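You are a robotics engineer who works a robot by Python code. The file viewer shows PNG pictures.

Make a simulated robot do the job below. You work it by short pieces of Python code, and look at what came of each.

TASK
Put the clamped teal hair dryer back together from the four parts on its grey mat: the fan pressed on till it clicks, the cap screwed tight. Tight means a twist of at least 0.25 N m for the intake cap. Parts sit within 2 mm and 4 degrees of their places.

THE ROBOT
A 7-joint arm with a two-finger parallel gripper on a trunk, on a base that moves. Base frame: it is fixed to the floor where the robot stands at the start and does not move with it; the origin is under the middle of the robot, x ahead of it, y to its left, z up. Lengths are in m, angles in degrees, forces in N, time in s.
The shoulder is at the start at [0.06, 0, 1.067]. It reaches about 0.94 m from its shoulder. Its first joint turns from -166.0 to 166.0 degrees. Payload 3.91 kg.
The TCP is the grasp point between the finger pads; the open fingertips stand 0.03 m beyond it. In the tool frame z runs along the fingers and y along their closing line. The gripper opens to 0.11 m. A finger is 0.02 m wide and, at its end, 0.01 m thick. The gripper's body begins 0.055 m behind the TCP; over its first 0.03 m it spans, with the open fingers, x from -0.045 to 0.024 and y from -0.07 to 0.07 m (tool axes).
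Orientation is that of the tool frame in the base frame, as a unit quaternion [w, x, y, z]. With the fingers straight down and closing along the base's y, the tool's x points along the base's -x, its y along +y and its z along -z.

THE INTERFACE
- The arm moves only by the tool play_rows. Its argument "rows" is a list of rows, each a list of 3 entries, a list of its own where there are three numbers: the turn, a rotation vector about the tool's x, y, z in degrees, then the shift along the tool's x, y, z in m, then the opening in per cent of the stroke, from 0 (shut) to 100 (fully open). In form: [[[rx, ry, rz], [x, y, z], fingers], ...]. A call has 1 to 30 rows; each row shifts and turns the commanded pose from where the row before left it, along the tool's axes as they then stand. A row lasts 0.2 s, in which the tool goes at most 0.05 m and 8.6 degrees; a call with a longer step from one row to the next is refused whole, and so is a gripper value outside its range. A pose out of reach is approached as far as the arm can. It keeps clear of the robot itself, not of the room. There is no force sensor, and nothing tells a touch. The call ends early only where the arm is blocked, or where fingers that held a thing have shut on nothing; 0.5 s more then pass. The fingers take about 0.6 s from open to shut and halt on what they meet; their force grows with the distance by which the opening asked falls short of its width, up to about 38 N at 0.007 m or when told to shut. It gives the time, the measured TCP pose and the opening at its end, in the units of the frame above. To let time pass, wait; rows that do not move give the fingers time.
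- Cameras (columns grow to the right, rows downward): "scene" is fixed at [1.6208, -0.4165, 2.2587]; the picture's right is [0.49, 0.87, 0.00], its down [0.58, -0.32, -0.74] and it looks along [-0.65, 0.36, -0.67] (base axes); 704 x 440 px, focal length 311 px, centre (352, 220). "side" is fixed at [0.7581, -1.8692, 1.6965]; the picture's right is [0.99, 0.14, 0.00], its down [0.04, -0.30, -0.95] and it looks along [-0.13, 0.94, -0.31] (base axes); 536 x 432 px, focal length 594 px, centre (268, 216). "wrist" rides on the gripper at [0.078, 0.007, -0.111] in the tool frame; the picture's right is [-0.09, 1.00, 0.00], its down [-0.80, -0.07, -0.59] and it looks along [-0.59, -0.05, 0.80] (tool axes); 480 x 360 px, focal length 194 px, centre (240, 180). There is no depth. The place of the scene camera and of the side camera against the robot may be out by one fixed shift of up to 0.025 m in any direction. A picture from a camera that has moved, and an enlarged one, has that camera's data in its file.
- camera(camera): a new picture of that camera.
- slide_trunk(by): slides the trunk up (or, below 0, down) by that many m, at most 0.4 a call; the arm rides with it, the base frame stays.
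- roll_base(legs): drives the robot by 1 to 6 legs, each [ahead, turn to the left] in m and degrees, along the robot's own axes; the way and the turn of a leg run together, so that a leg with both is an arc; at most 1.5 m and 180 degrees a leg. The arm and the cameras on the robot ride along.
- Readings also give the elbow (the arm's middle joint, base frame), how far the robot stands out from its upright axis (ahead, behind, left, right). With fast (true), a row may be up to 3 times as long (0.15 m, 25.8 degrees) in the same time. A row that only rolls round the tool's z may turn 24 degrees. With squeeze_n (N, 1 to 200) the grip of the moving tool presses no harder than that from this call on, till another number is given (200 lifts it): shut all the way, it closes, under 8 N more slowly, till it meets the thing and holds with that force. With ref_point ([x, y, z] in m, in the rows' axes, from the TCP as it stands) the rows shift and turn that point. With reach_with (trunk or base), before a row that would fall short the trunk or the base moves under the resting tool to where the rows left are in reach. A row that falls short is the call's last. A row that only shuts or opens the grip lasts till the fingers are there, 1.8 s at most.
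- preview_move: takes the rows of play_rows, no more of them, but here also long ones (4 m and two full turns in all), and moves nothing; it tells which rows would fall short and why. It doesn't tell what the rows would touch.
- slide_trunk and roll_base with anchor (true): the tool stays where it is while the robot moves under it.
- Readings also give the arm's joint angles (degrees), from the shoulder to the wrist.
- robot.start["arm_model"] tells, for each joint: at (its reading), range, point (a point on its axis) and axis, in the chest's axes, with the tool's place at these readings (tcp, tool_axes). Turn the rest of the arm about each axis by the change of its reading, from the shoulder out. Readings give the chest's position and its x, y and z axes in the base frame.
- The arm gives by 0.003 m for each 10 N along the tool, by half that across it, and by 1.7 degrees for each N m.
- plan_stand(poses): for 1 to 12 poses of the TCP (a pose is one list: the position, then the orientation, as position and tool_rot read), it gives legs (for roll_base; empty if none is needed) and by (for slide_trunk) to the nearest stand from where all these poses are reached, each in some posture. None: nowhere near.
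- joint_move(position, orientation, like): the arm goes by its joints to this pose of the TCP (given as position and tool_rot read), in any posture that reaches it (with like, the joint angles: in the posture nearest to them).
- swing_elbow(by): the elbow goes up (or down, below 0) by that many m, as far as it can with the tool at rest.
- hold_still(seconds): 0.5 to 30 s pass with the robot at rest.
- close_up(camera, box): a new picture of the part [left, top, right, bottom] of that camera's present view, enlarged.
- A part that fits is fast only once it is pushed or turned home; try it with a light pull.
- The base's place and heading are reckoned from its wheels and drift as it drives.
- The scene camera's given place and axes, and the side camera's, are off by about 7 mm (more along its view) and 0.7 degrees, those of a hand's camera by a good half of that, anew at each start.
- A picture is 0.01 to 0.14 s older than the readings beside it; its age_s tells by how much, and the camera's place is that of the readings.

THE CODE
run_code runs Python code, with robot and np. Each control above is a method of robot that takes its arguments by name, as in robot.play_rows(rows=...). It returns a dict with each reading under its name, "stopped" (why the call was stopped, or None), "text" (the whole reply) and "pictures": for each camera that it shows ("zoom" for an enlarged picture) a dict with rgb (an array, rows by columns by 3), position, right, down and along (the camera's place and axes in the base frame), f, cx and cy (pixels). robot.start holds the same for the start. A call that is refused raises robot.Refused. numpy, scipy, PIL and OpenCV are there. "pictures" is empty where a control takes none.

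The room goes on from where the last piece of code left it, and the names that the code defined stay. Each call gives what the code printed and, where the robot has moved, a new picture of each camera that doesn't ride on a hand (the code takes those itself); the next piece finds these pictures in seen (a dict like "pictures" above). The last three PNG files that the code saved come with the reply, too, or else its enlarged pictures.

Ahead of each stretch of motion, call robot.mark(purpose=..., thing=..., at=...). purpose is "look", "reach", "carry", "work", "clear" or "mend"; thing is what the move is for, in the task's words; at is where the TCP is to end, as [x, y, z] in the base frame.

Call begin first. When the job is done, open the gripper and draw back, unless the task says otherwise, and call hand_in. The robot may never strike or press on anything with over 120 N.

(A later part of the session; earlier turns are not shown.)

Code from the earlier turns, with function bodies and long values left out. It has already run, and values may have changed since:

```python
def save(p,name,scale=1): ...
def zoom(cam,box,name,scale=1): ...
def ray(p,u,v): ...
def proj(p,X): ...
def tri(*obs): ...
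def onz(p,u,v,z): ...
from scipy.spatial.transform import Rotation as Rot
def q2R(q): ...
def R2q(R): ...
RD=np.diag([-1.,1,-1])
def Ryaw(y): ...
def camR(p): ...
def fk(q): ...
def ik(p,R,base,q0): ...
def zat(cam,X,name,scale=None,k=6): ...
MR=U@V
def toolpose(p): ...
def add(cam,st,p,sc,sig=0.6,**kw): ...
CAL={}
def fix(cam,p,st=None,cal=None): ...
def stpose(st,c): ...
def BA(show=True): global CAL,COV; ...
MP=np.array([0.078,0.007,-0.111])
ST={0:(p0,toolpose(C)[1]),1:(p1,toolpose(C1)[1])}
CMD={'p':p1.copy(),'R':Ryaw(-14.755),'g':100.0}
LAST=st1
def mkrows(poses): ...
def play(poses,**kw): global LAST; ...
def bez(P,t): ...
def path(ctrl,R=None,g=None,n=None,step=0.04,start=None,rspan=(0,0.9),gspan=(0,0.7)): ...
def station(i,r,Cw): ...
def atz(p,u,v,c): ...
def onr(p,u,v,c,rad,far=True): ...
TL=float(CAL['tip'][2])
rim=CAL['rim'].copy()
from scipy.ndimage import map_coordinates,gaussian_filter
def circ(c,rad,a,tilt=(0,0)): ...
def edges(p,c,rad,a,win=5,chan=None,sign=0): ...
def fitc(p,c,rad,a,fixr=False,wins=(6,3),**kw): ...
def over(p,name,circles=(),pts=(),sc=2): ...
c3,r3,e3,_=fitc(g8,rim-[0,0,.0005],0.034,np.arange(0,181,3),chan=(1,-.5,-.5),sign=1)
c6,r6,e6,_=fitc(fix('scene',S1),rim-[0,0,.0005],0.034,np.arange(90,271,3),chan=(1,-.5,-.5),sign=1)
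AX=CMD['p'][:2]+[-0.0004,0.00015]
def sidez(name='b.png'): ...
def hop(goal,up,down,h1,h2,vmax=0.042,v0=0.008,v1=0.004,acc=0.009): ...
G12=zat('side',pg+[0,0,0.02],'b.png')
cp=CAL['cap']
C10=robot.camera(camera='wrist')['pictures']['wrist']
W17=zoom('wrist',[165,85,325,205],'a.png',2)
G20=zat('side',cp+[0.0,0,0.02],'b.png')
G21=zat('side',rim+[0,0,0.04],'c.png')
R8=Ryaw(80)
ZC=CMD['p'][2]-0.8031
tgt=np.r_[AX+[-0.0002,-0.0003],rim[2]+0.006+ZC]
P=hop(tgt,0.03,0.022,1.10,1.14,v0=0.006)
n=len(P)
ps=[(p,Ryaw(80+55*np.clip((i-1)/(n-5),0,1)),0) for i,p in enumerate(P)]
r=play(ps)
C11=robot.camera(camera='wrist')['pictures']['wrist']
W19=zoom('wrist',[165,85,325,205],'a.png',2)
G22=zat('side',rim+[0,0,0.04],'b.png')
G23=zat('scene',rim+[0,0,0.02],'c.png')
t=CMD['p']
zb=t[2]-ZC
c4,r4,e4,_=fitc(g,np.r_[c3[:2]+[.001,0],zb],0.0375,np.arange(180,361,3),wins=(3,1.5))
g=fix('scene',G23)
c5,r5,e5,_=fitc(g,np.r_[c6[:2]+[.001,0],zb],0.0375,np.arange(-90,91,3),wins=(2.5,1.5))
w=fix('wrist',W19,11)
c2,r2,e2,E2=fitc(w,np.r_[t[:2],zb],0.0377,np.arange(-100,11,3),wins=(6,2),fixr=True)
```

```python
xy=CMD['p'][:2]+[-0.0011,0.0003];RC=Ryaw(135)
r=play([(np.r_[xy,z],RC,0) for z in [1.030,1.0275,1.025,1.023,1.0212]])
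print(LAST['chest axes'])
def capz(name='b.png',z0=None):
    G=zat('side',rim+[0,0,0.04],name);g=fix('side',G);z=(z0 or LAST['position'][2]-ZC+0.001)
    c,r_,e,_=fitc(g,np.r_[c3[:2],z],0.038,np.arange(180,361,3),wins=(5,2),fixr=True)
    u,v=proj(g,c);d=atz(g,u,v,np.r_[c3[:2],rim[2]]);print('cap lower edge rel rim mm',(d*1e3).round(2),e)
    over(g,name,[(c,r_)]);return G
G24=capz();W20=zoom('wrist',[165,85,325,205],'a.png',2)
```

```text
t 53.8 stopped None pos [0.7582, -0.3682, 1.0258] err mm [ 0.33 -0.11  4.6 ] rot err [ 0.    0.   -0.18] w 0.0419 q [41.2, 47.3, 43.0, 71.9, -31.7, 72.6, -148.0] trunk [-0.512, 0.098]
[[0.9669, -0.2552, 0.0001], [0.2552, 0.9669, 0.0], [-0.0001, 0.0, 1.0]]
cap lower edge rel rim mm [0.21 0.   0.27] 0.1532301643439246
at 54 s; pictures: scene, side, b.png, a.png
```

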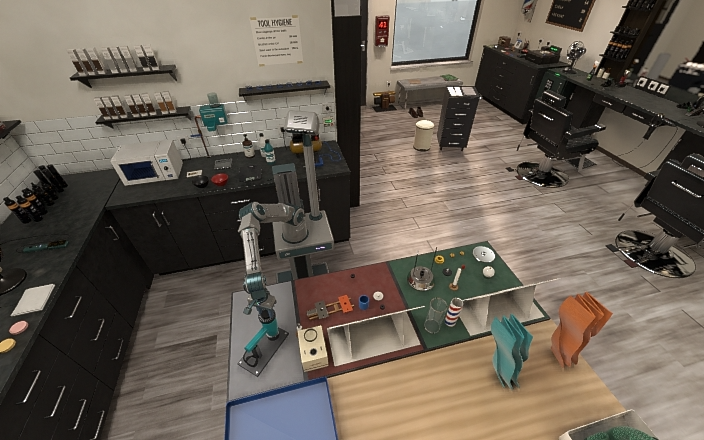

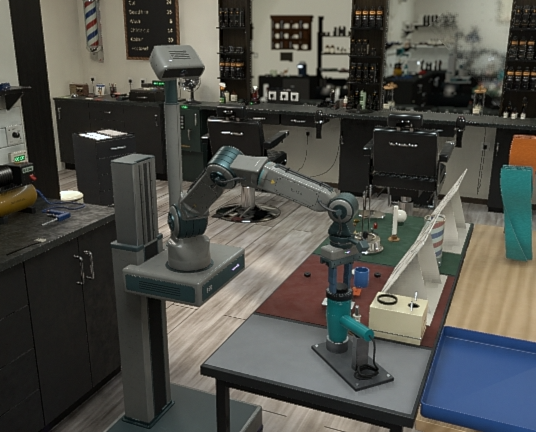

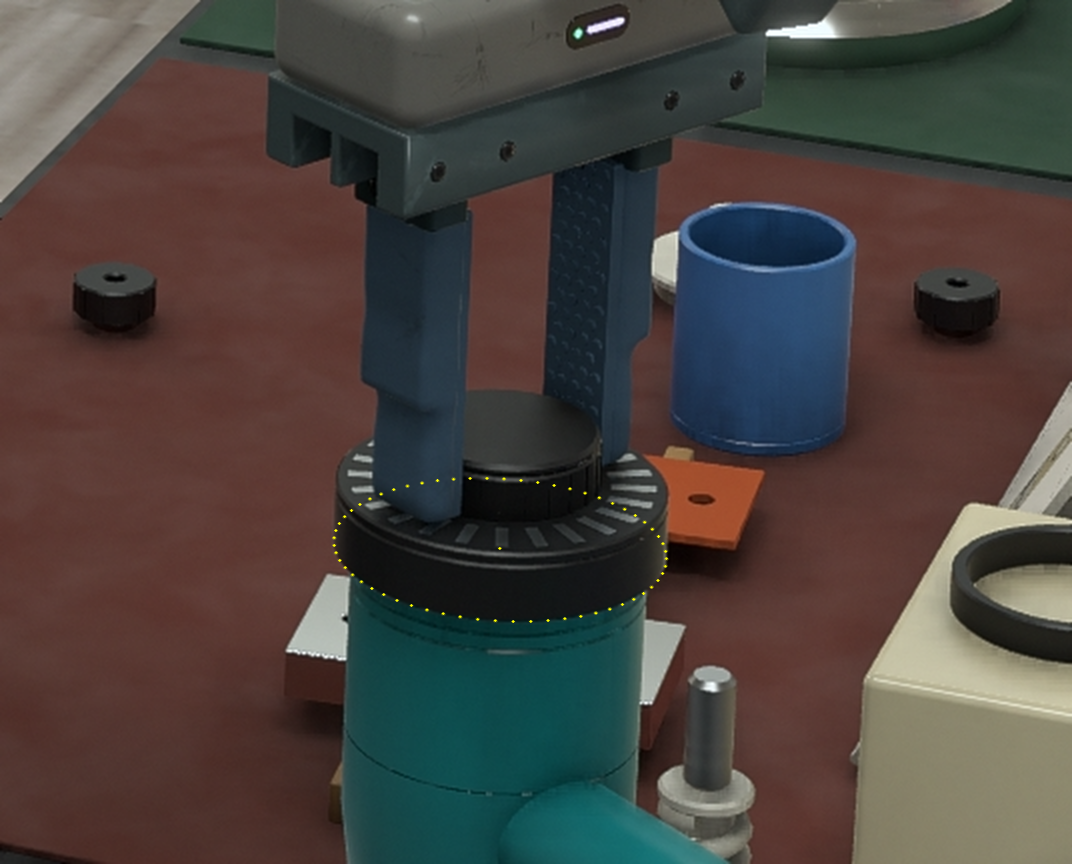

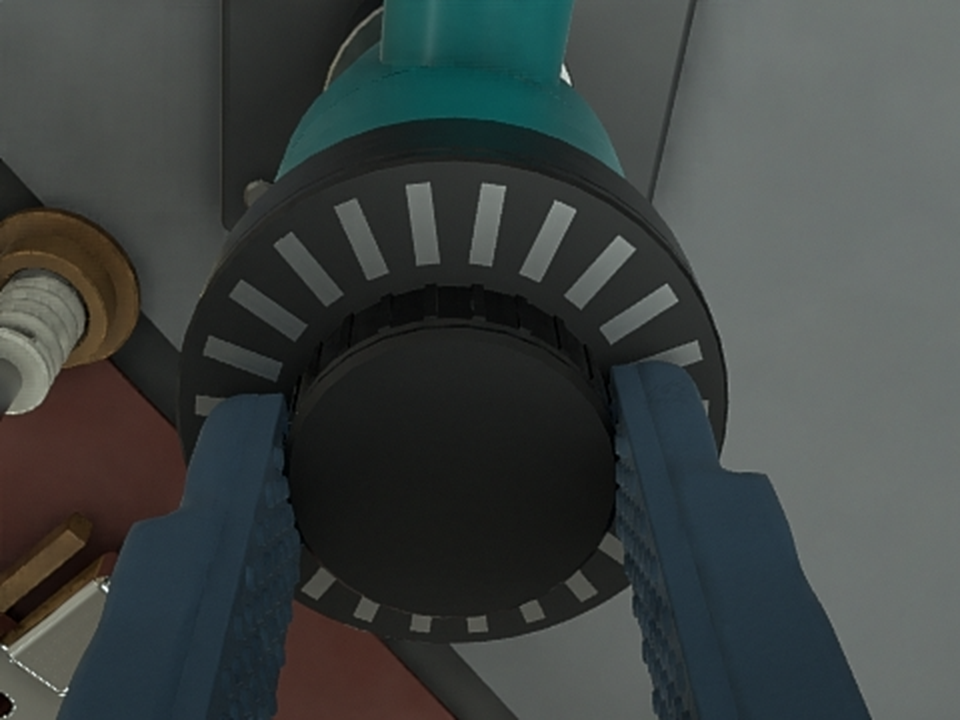

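```python
YAW=135.
def turn(steps,**kw):
    global YAW
    ps=[]
    for s in steps:
        YAW-=s;ps.append((CMD['p'].copy(),Ryaw(YAW),0))
    return play(ps,**kw)
def slotphase(W):
    o=dict(W);M=RD@MR@Rot.from_rotvec(CAL['wrist'][3:]).as_matrix()
    o.update(position=RD@(MP+CAL['wrist'][:3]),right=M[:,0],down=M[:,1],along=M[:,2])
    a=np.arange(120,240,0.25);uv=proj(o,circ([0,0,-ZC+0.0175],0.030,a))
    I=map_coordinates(np.asarray(W['rgb']).astype(float).mean(2),[uv[:,1]-.5,uv[:,0]-.5],order=1)
    I=I/gaussian_filter(I,40)
    return round(float(np.degrees(np.angle(((I-I.mean())*np.exp(1j*np.radians(24*(a-7.5)))).sum()))/24),2)
print(slotphase(W19),slotphase(W20))
robot.mark(purpose='work',thing='intake cap',at=CMD['p'].tolist())
r=turn([6,10,14,15,15,15,15,15,15,15,15],squeeze_n=25)
G25=capz();W21=zoom('wrist',[165,85,325,205],'a.png',2);print('slots',slotphase(W21),'turned',135-YAW)
```

```text
-5.84 -5.86
t 56.5 stopped None pos [0.7588, -0.3689, 1.0259] err mm [ 0.93 -0.81  4.7 ] rot err [-0.16 -0.33  0.18] w 0.0421 q [24.2, 41.2, 11.1, 72.0, -7.9, 67.3, -12.7] trunk [-0.512, 0.098]
cap lower edge rel rim mm [ 0.14  0.   -0.54] 0.17468543468844577
slots -5.89 turned 150.0
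at 57 s; pictures: scene, side, b.png, a.png
```

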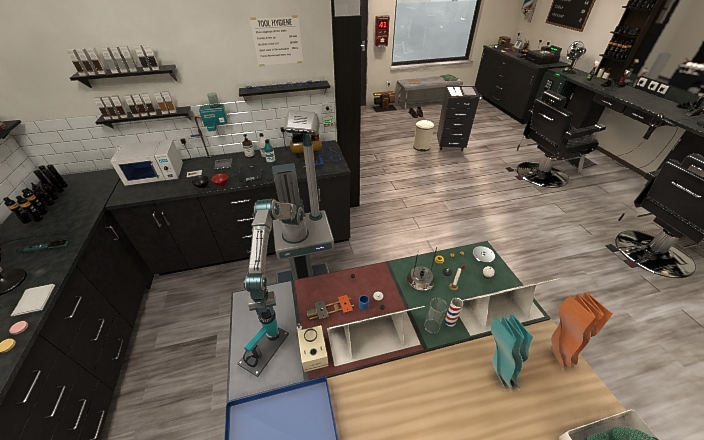

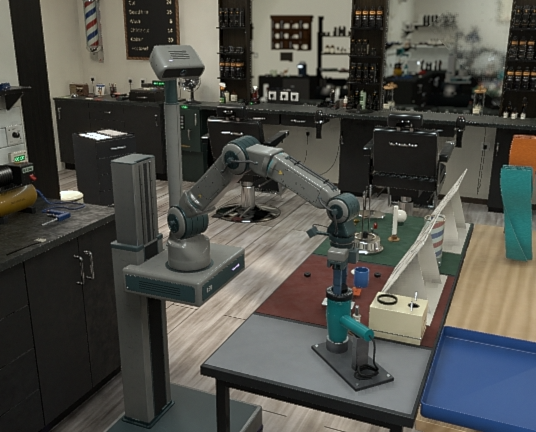

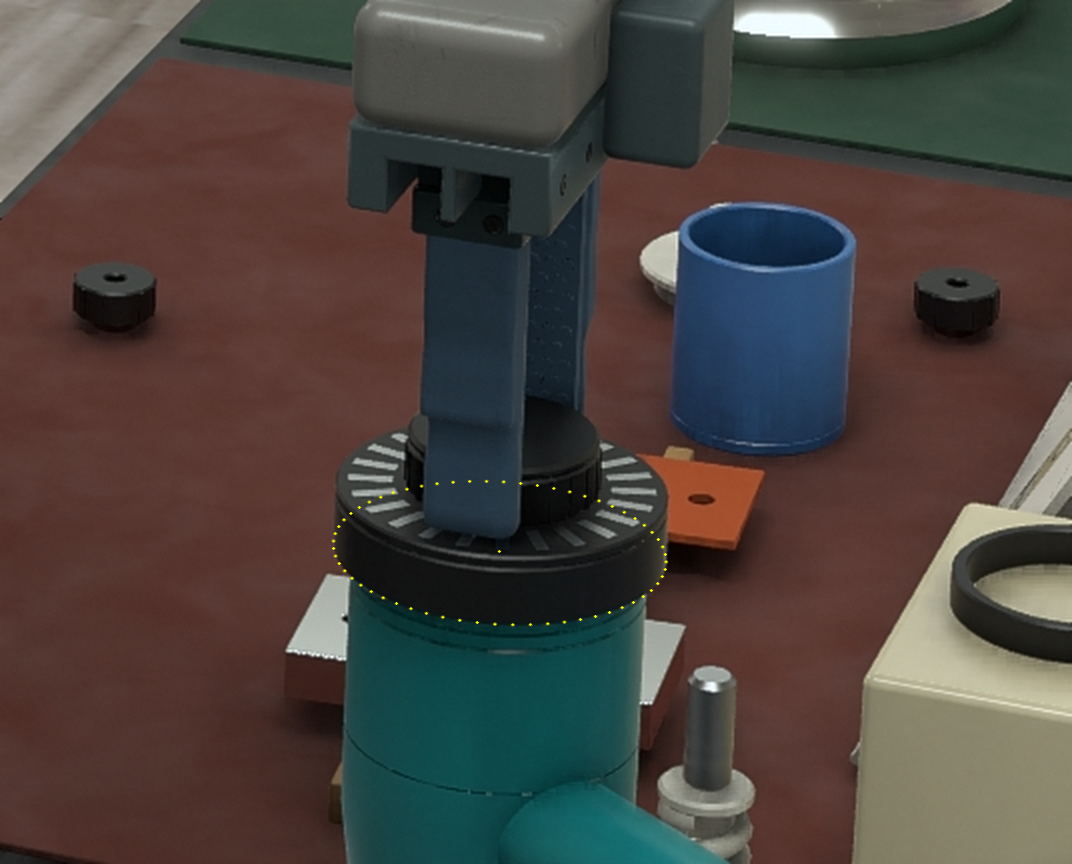

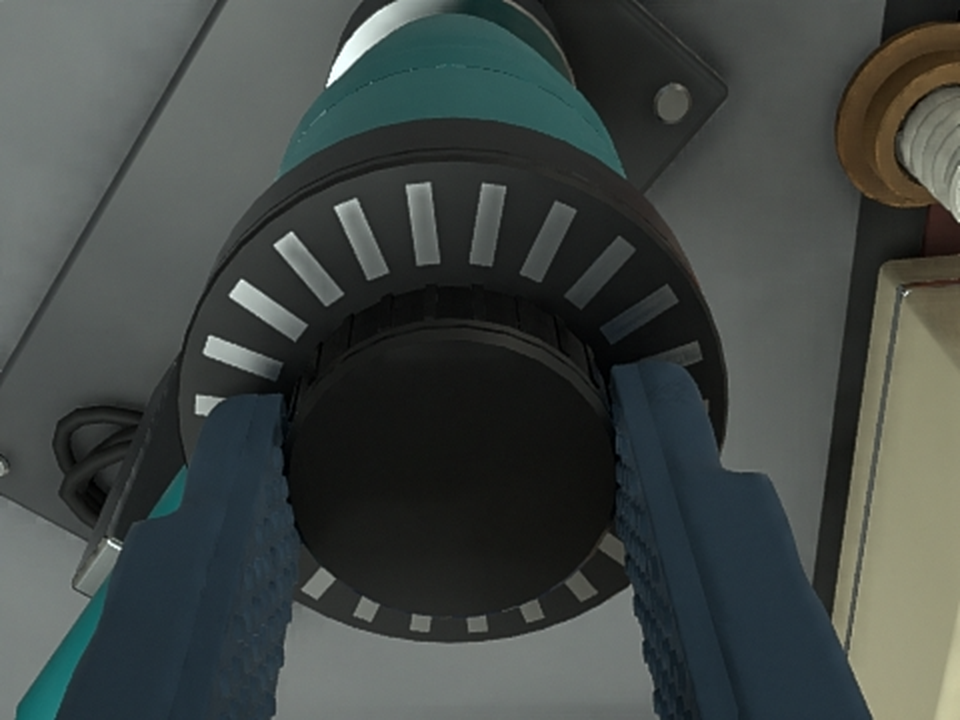

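```python
def look(name='a.png'):
    W=zoom('wrist',[165,85,325,205],name,2);ph=slotphase(W)
    lag=np.degrees(Rot.from_matrix(q2R(LAST['tool_rot'])@CMD['R'].T).as_rotvec())[2]
    print('slots',ph,'turned',135-YAW,'lag',round(lag,2));return ph,lag
for steps in ([8,14,15,15,15,15,15],[8,12,12,12,8],[8,10,10,7]):
    r=turn(steps);capz();ph,lag=look()
    if r['stopped'] or abs(ph+5.87)>0.6 or lag>0.8: break
print(r['text'])
```

```text
t 58.3 stopped None pos [0.759, -0.3698, 1.0243] err mm [ 1.13 -1.71  3.1 ] rot err [-0.16  0.03  0.08] w 0.0421 q [11.2, 41.2, -11.2, 72.0, 7.8, 67.4, 74.4] trunk [-0.512, 0.098]
cap lower edge rel rim mm [ 0.16  0.   -1.15] 0.23577375133781303
slots -6.01 turned 247.0 lag 0.08
t 59.7 stopped None pos [0.7588, -0.3696, 1.024] err mm [ 0.93 -1.51  2.8 ] rot err [-0.11 -0.02  0.1 ] w 0.0421 q [4.5, 42.6, -22.9, 72.0, 16.3, 68.5, 121.1] trunk [-0.512, 0.098]
cap lower edge rel rim mm [ 0.15  0.   -1.39] 0.12817513983457568
slots -5.91 turned 299.0 lag 0.1
t 60.8 stopped None pos [0.7588, -0.3694, 1.0238] err mm [ 0.93 -1.31  2.6 ] rot err [ 0.02  0.11 -0.  ] w 0.0421 q [0.4, 44.2, -30.7, 71.9, 22.1, 69.8, 152.8] trunk [-0.512, 0.098]
cap lower edge rel rim mm [ 0.23  0.   -1.64] 0.15465811055788425
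slots -5.91 turned 334.0 lag -0.0
t: 60.8
position: [0.7588, -0.3694, 1.0238]
tool_rot: [0.0, 0.986, -0.165, -0.001]
width: 0.0421
joint angles: [0.4, 44.2, -30.7, 71.9, 22.1, 69.8, 152.8]
elbow: [0.5161, -0.1341, 1.3201]
joints allow a turn about the tool's z of: [30.0, -360.0]
trunk travel left (down, up): [-0.512, 0.098]
robot x, y, heading: [0.1823, -0.021, -14.8]
stands out: [0.748, 0.258, 0.258, 0.258]
chest position: [0.1811, -0.024, 1.0675]
chest axes: [[0.9669, -0.2553, 0.0003], [0.2553, 0.9669, 0.0], [-0.0003, 0.0001, 1.0]]
at 61 s; pictures: scene, side, b.png, a.png
```

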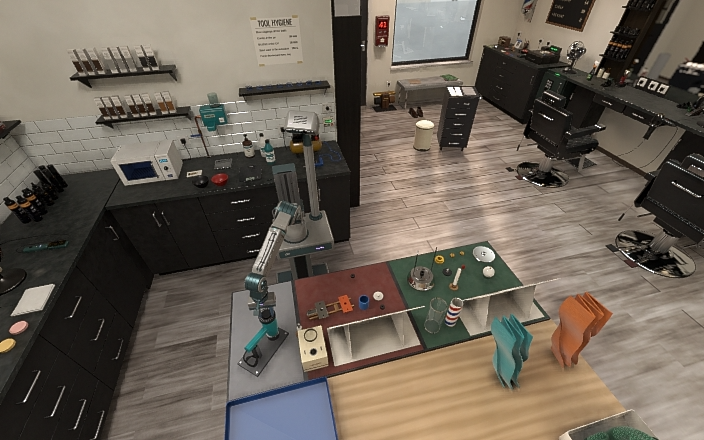

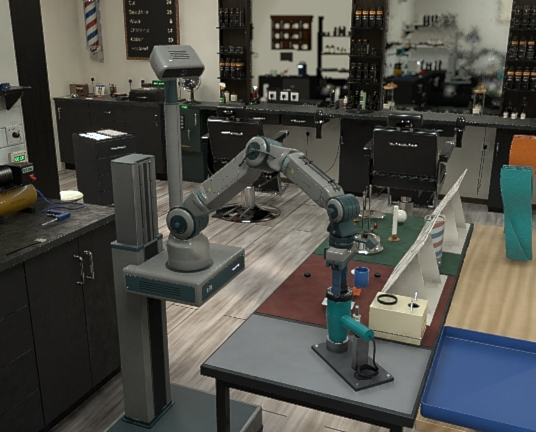

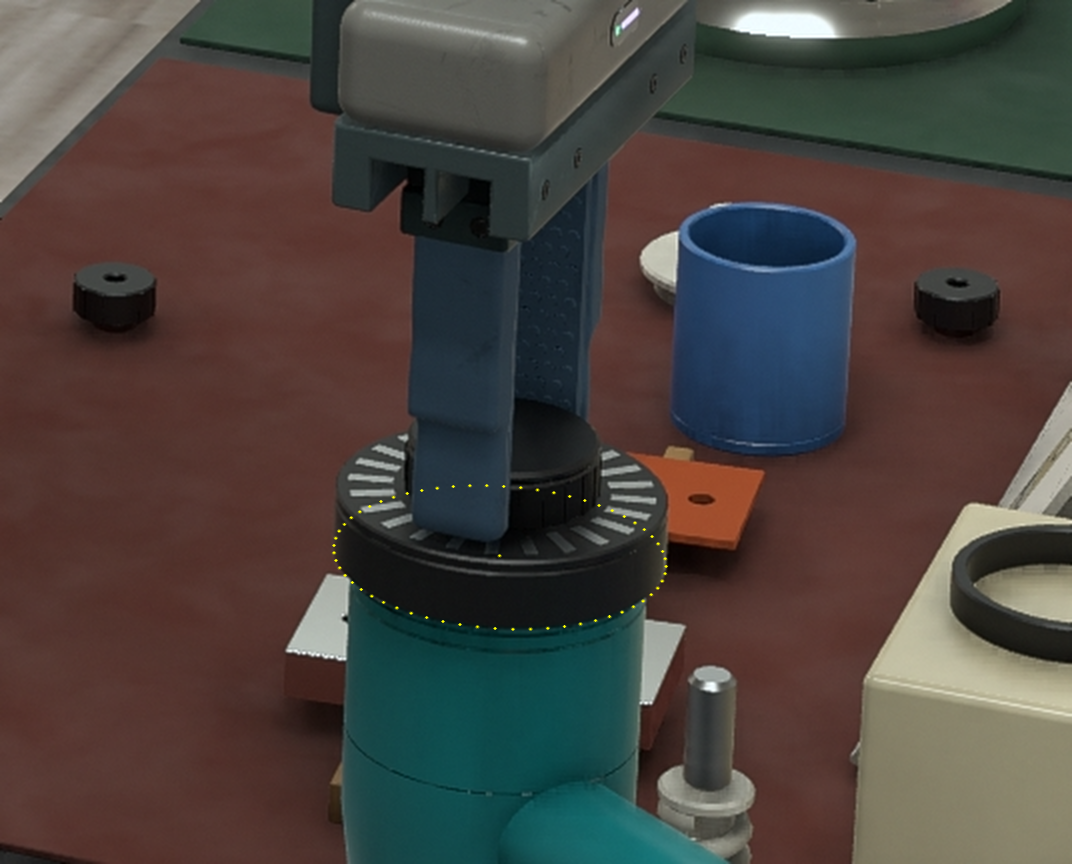

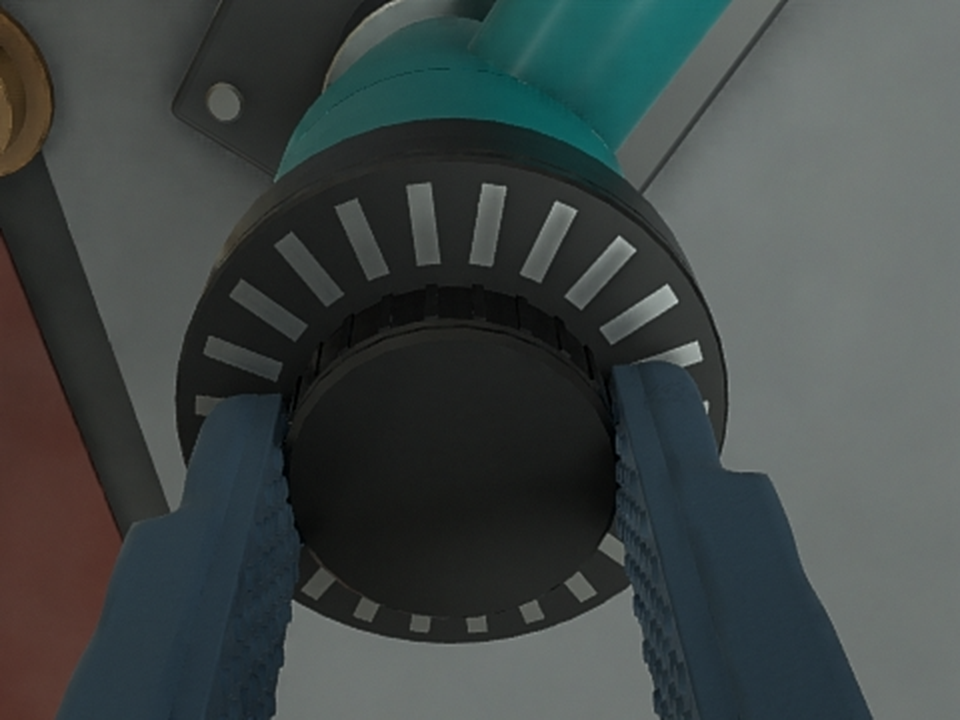

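```python
p=np.r_[CMD['p'][:2]+[0.0003,0],1.0243]
robot.mark(purpose='work',thing='intake cap',at=p.tolist())
ps=[(p,Ryaw(YAW),0),(p,Ryaw(YAW),51)]
for s in [10,20]+[23.5]*10+[20,12,5]:
    YAW+=s;ps.append((p,Ryaw(YAW),51))
ps+=[(p,Ryaw(YAW),51),(p,Ryaw(YAW),0)]
r=play(ps);YAW0=YAW;TOT0=334
capz();PH0,_=look()
ps=[];YAW-=7;p=p-[0,0,0.0015];ps.append((p,Ryaw(YAW),0))
for s in [12,12,9]:
    YAW-=s;ps.append((p,Ryaw(YAW),0))
r=play(ps);capz();look()
```

```text
t 65.4 stopped None pos [0.7586, -0.3686, 1.0251] err mm [ 0.43 -0.51  0.8 ] rot err [0.   0.   0.16] w 0.0426 q [37.7, 45.2, 35.8, 72.1, -26.3, 70.6, -119.4] trunk [-0.512, 0.098]
cap lower edge rel rim mm [ 0.18  0.   -1.61] 0.17102014946423355
slots 6.72 turned 32.0 lag 0.16
t 66.6 stopped None pos [0.7591, -0.3687, 1.0249] err mm [ 0.93 -0.61  2.1 ] rot err [-0.22  0.14 -0.17] w 0.0424 q [32.9, 43.2, 26.8, 72.1, -19.5, 69.0, -83.1] trunk [-0.512, 0.098]
cap lower edge rel rim mm [ 0.18  0.   -1.75] 0.17581939686656806
slots 6.78 turned 72.0 lag -0.17
at 67 s; pictures: scene, side, b.png, a.png
```

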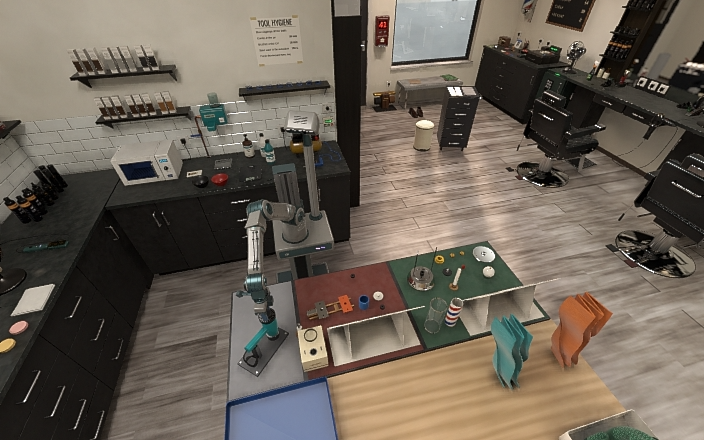

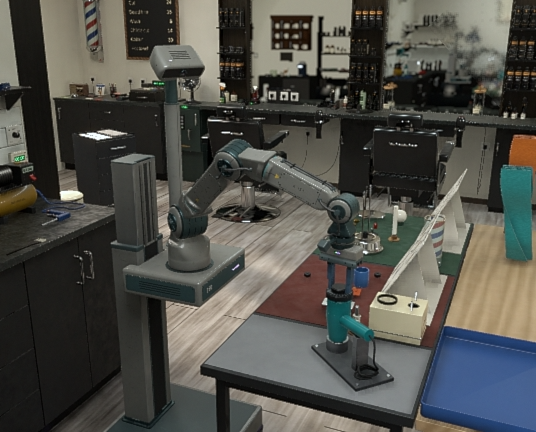

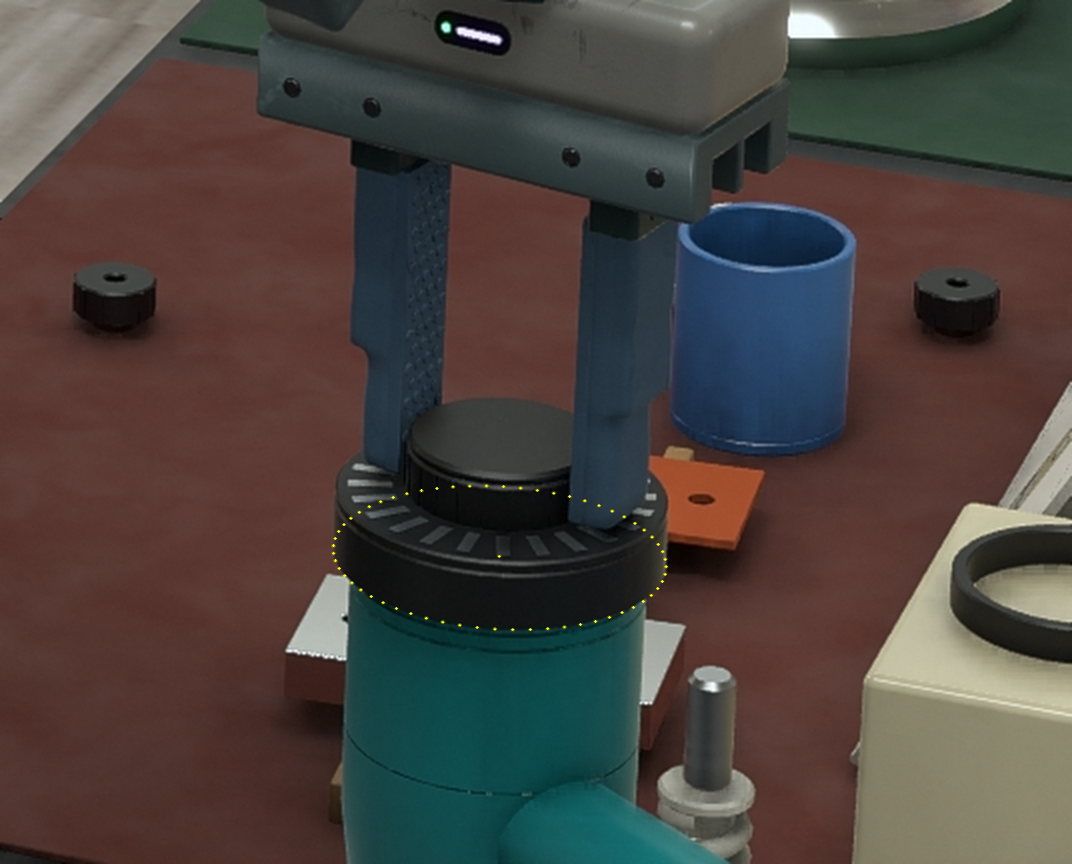

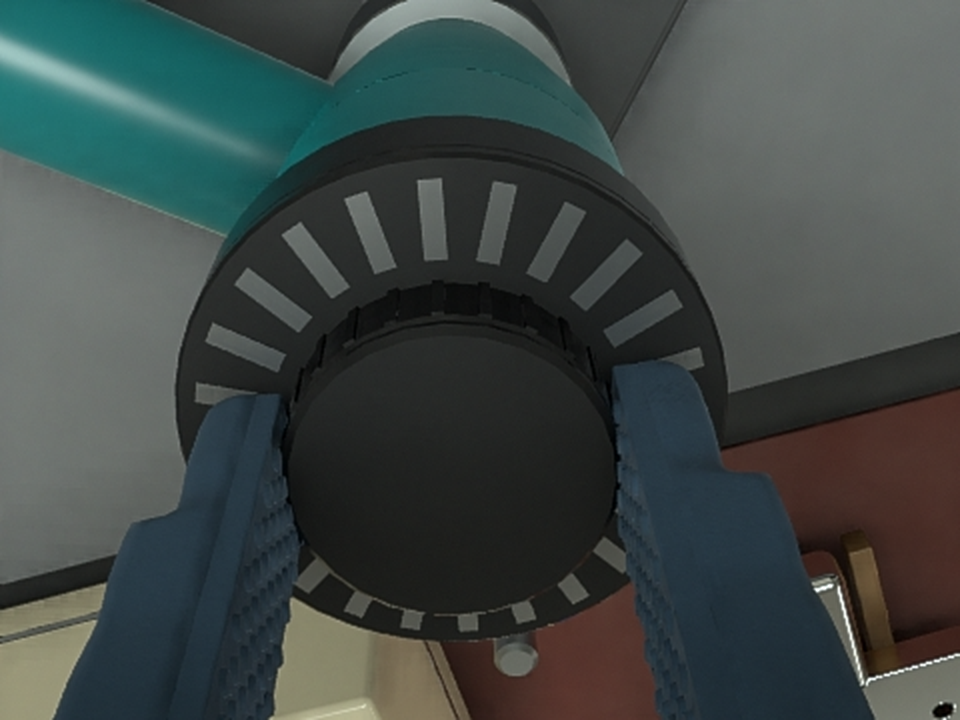

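```python
def dph(a,b): return (a-b+7.5)%15-7.5
for k in range(5):
    r=turn([10,12,12,12,7]);capz();ph,lag=look()
    if r['stopped'] or abs(dph(ph,PH0))>0.6 or lag>0.6: break
print(r['text'],'second stroke',YAW0-YAW)
```

```text
t 67.9 stopped None pos [0.7595, -0.3695, 1.0244] err mm [ 1.33 -1.41  1.6 ] rot err [ 0.01 -0.11 -0.13] w 0.0424 q [26.3, 41.6, 14.8, 71.9, -10.6, 67.7, -35.7] trunk [-0.512, 0.098]
cap lower edge rel rim mm [ 0.21  0.   -2.06] 0.16353269446504892
slots 6.84 turned 125.0 lag -0.13
t 69.2 stopped None pos [0.7592, -0.37, 1.0241] err mm [ 1.03 -1.91  1.3 ] rot err [-0.38 -0.34 -0.18] w 0.0424 q [20.2, 40.7, 4.3, 72.4, -3.1, 66.5, 12.7] trunk [-0.512, 0.098]
cap lower edge rel rim mm [ 0.62  0.   -3.71] 0.778629076100372
slots 7.22 turned 178.0 lag -0.18
t 70.6 stopped None pos [0.7585, -0.3699, 1.0233] err mm [ 0.33 -1.81  0.5 ] rot err [-0.33 -0.14 -0.32] w 0.0424 q [13.0, 41.0, -7.9, 72.2, 5.3, 67.0, 60.4] trunk [-0.512, 0.098]
cap lower edge rel rim mm [ 0.16  0.   -2.53] 0.25740350970560044
slots 7.13 turned 231.0 lag -0.32
t 72.0 stopped None pos [0.758, -0.3696, 1.023] err mm [-0.17 -1.51  0.2 ] rot err [-0.17  0.19 -0.26] w 0.0424 q [6.3, 42.2, -19.8, 72.1, 14.0, 68.1, 107.9] trunk [-0.512, 0.098]
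cap lower edge rel rim mm [ 0.21  0.   -2.94] 0.3240089663751264
slots 7.43 turned 284.0 lag -0.26
t: 72.0
position: [0.758, -0.3696, 1.023]
tool_rot: [0.001, 0.964, 0.265, -0.002]
width: 0.0424
joint angles: [6.3, 42.2, -19.8, 72.1, 14.0, 68.1, 107.9]
elbow: [0.5001, -0.1526, 1.325]
joints allow a turn about the tool's z of: [80.0, -320.0]
trunk travel left (down, up): [-0.512, 0.098]
robot x, y, heading: [0.1823, -0.021, -14.8]
stands out: [0.73, 0.258, 0.258, 0.258]
chest position: [0.1814, -0.0242, 1.0672]
chest axes: [[0.9669, -0.2552, 0.0], [0.2552, 0.9669, 0.0001], [0.0, -0.0001, 1.0]] second stroke 252.0
at 72 s; pictures: scene, side, b.png, a.png
```

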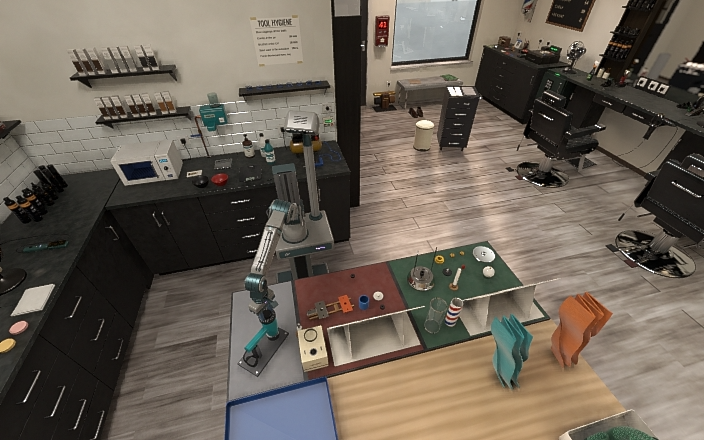

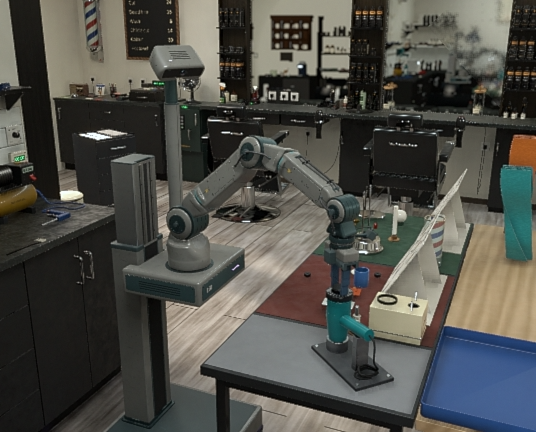

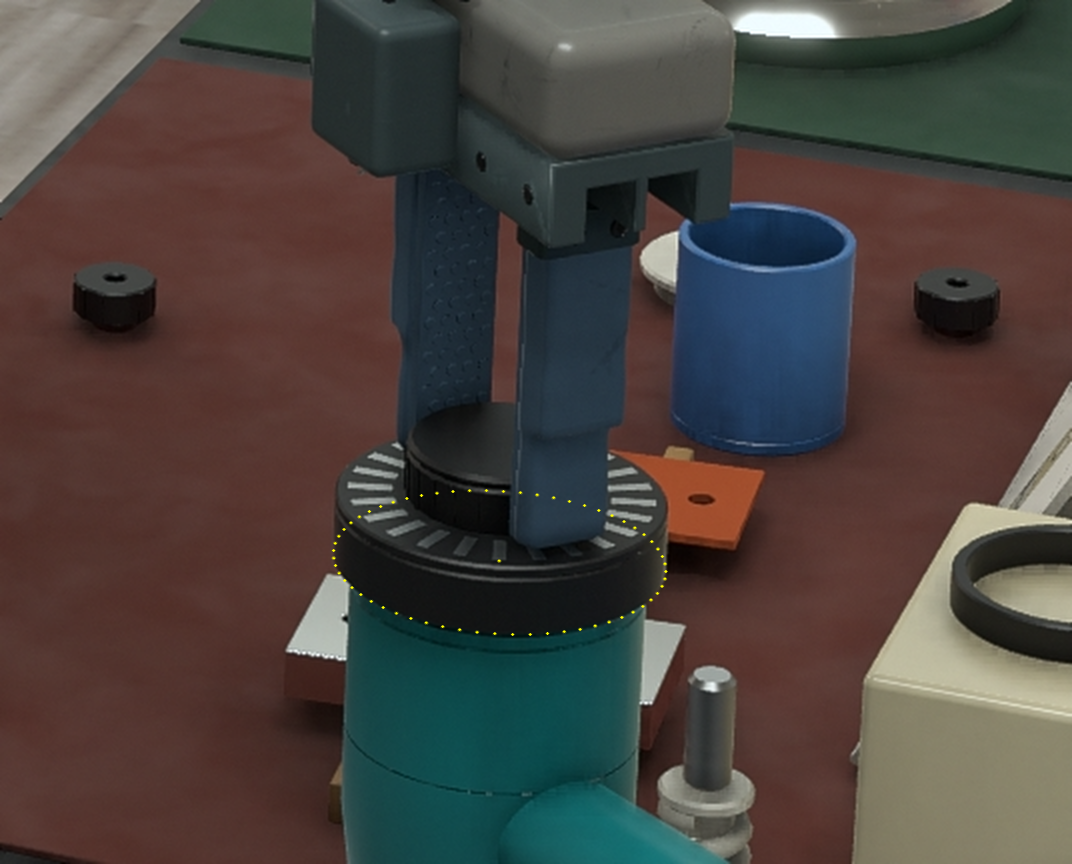

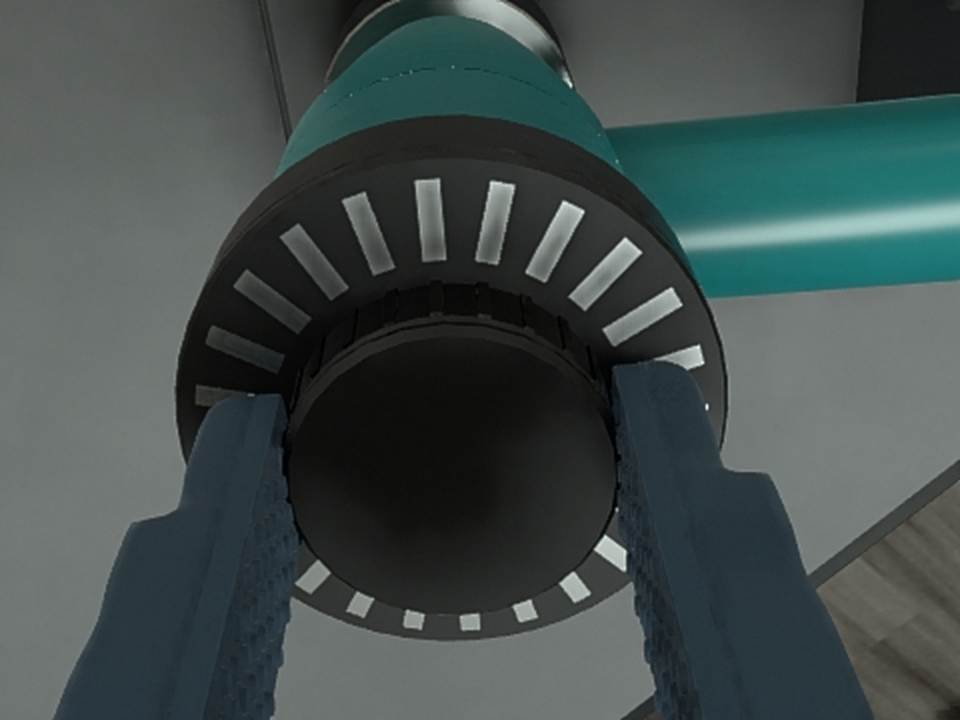

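```python
ps=[];p=CMD['p']-[0,0,0.001]
for s in [8,12,12,12,12,8]:
    YAW-=s;ps.append((p,Ryaw(YAW),0))
r=play(ps);capz();look();print(r['text'])
```

```text
t 73.5 stopped None pos [0.7593, -0.3683, 1.0218] err mm [ 1.13 -0.21  0.  ] rot err [-0.08  0.14 -0.24] w 0.0424 q [-1.4, 44.9, -33.9, 72.1, 24.6, 70.2, 165.6] trunk [-0.512, 0.098]
cap lower edge rel rim mm [ 0.22  0.   -3.31] 0.24807005214644295
slots 7.29 turned 348.0 lag -0.24
t: 73.5
position: [0.7593, -0.3683, 1.0218]
tool_rot: [0.001, 0.958, -0.286, -0.001]
width: 0.0424
joint angles: [-1.4, 44.9, -33.9, 72.1, 24.6, 70.2, 165.6]
elbow: [0.5184, -0.1269, 1.3152]
joints allow a turn about the tool's z of: [20.0, -360.0]
trunk travel left (down, up): [-0.512, 0.098]
robot x, y, heading: [0.1824, -0.021, -14.8]
stands out: [0.743, 0.258, 0.258, 0.258]
chest position: [0.1813, -0.0242, 1.0672]
chest axes: [[0.9669, -0.2553, 0.0002], [0.2553, 0.9669, 0.0002], [-0.0002, -0.0001, 1.0]]
at 74 s; pictures: scene, side, b.png, a.png
```

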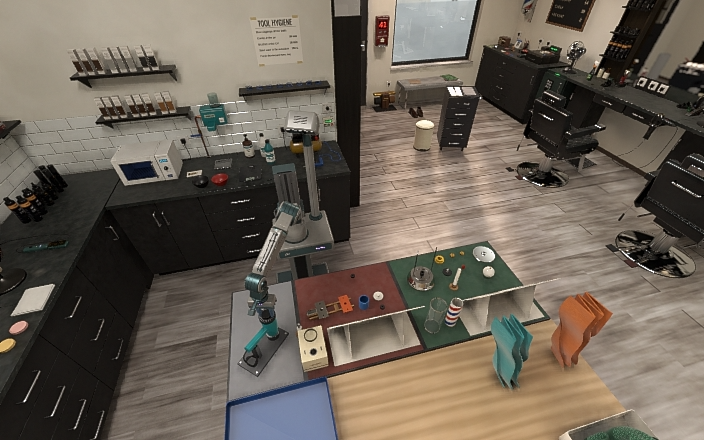

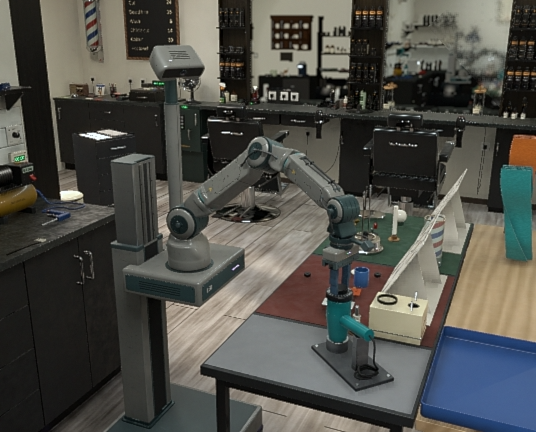

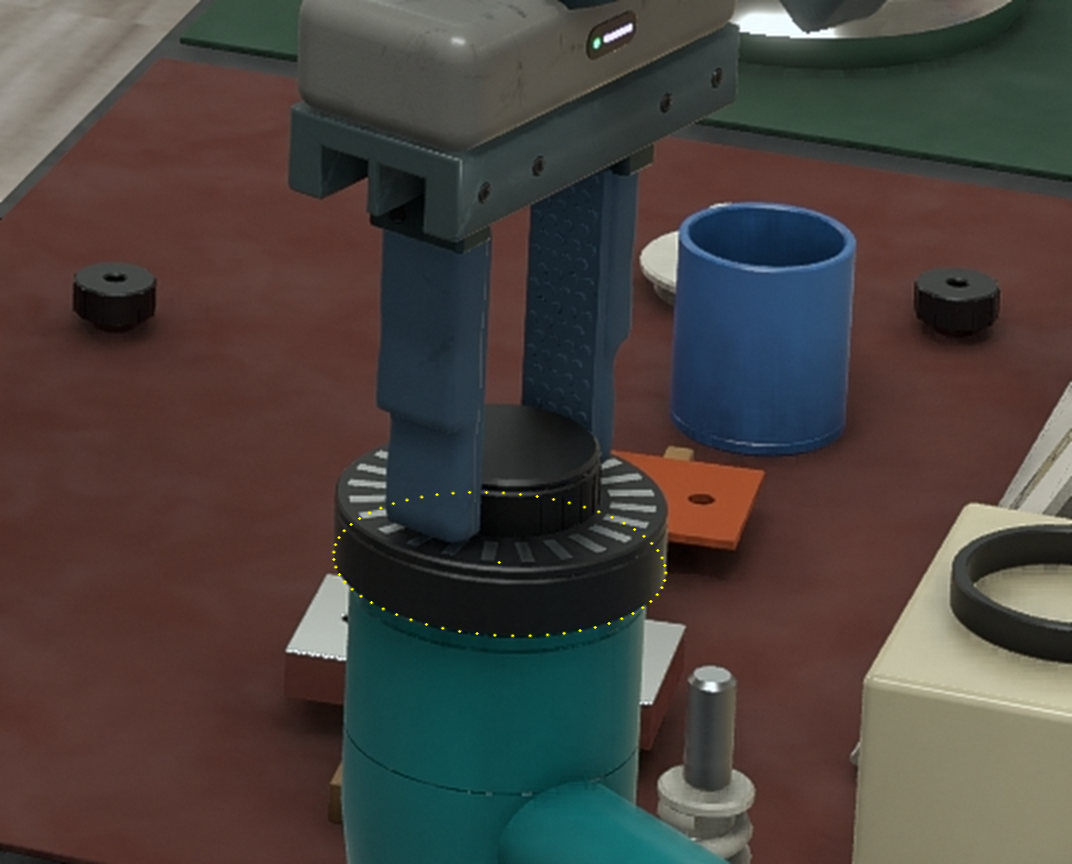

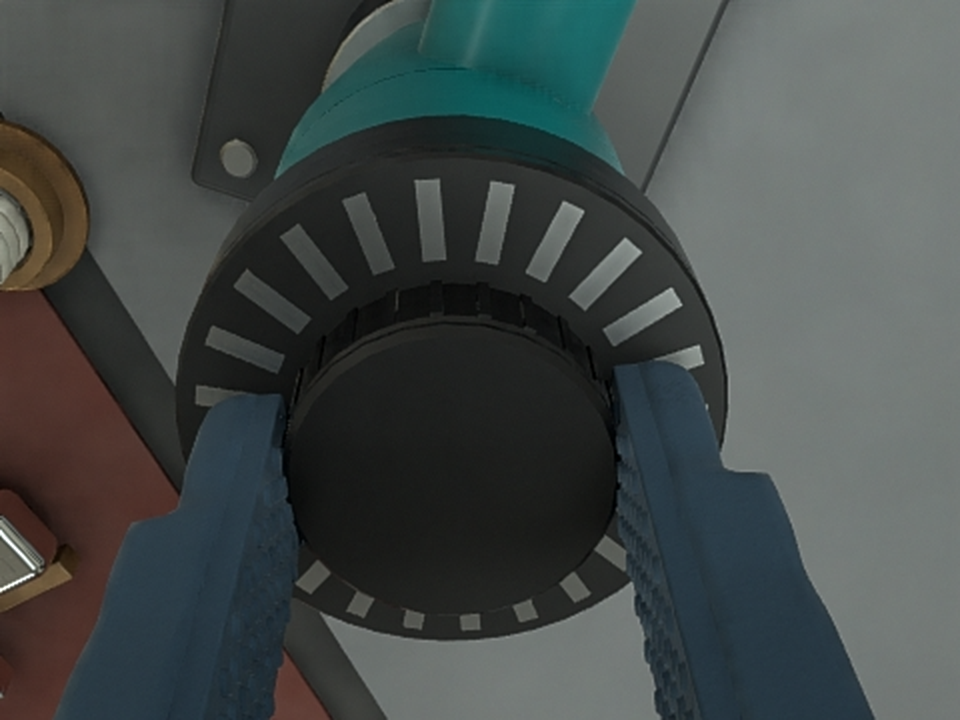

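```python
p=np.r_[CMD['p'][:2]+[0.0002,-0.0003],1.0218]
robot.mark(purpose='work',thing='intake cap',at=p.tolist())
ps=[(CMD['p'].copy(),Ryaw(YAW),51)]
for s in [8,20]+[23.5]*10+[20,12,5]:
    YAW+=s;ps.append((p,Ryaw(YAW),51))
ps+=[(p,Ryaw(YAW),51),(p,Ryaw(YAW),0)]
r=play(ps);YAW0=YAW
capz();PH0,_=look();prev=PH0
for k in range(6):
    ps=[];p=CMD['p']-[0,0,0.0003]
    for s in [8,12,12,12,7]:
        YAW-=s;ps.append((p,Ryaw(YAW),0))
    r=play(ps);capz();ph,lag=look()
    if r['stopped'] or abs(dph(ph,prev))>0.8 or lag>0.5: break
    prev=ph
print(r['text'],'third stroke',YAW0-YAW)
```

```text
t 78.4 stopped None pos [0.7587, -0.3699, 1.0215] err mm [ 0.33 -1.51 -0.3 ] rot err [0.08 0.08 0.16] w 0.0429 q [35.9, 44.7, 32.3, 72.1, -23.6, 69.8, -104.9] trunk [-0.512, 0.098]
cap lower edge rel rim mm [ 0.21  0.   -3.25] 0.18799936548924423
slots -1.97 turned 48.0 lag 0.16
t 79.8 stopped None pos [0.7587, -0.3699, 1.0213] err mm [ 0.33 -1.51 -0.2 ] rot err [0.07 0.14 0.  ] w 0.0429 q [29.7, 42.5, 20.8, 72.2, -14.9, 68.0, -59.2] trunk [-0.512, 0.098]
cap lower edge rel rim mm [ 0.21  0.   -3.51] 0.12475785377517173
slots -1.9 turned 99.0 lag 0.0
t 81.1 stopped None pos [0.7587, -0.37, 1.021] err mm [ 0.33 -1.61 -0.2 ] rot err [ 0.11 -0.01  0.05] w 0.0429 q [23.1, 41.3, 9.1, 72.3, -6.5, 66.9, -13.5] trunk [-0.512, 0.098]
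cap lower edge rel rim mm [ 0.23  0.   -3.86] 0.14691273822929618
slots -1.73 turned 150.0 lag 0.05
t 82.4 stopped None pos [0.7603, -0.3687, 1.021] err mm [ 1.93 -0.31  0.1 ] rot err [-0.06 -0.1  -0.17] w 0.0429 q [17.3, 41.0, -0.8, 72.4, 0.6, 66.6, 33.2] trunk [-0.512, 0.098]
cap lower edge rel rim mm [ 0.16  0.   -4.14] 0.19229706162630922
slots -1.79 turned 201.0 lag -0.17
t 83.8 stopped None pos [0.7603, -0.3686, 1.0207] err mm [ 1.93 -0.21  0.1 ] rot err [-0.16  0.04 -0.07] w 0.0429 q [10.4, 41.5, -12.5, 72.3, 8.8, 67.0, 79.1] trunk [-0.512, 0.098]
cap lower edge rel rim mm [ 0.21  0.   -4.44] 0.18197467592491468
slots -1.89 turned 252.0 lag -0.07
t 85.1 stopped None pos [0.7591, -0.3688, 1.0198] err mm [ 0.73 -0.41 -0.5 ] rot err [-0.01  0.11 -0.18] w 0.0429 q [3.9, 43.1, -24.0, 72.3, 17.2, 68.2, 125.0] trunk [-0.512, 0.098]
cap lower edge rel rim mm [ 0.23  0.   -4.74] 0.1639377873581746
slots -1.92 turned 303.0 lag -0.18
t 86.5 stopped None pos [0.7591, -0.3688, 1.0195] err mm [ 0.73 -0.41 -0.5 ] rot err [-0.07  0.15  0.1 ] w 0.0429 q [-1.9, 45.4, -35.0, 72.2, 25.7, 70.1, 170.5] trunk [-0.512, 0.098]
cap lower edge rel rim mm [ 0.19  0.   -5.08] 0.1828489744745629
slots -1.98 turned 354.0 lag 0.1
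t: 86.5
position: [0.7591, -0.3688, 1.0195]
tool_rot: [0.001, 0.943, -0.333, -0.001]
width: 0.0429
joint angles: [-1.9, 45.4, -35.0, 72.2, 25.7, 70.1, 170.5]
elbow: [0.5232, -0.1276, 1.3102]
joints allow a turn about the tool's z of: [10.0, -360.0]
trunk travel left (down, up): [-0.512, 0.098]
robot x, y, heading: [0.1823, -0.021, -14.8]
stands out: [0.74, 0.258, 0.258, 0.258]
chest position: [0.1814, -0.0242, 1.0676]
chest axes: [[0.9669, -0.2551, 0.0], [0.2551, 0.9669, 0.0001], [0.0, -0.0001, 1.0]] third stroke 306.0
at 86 s; pictures: scene, side, b.png, a.png
```

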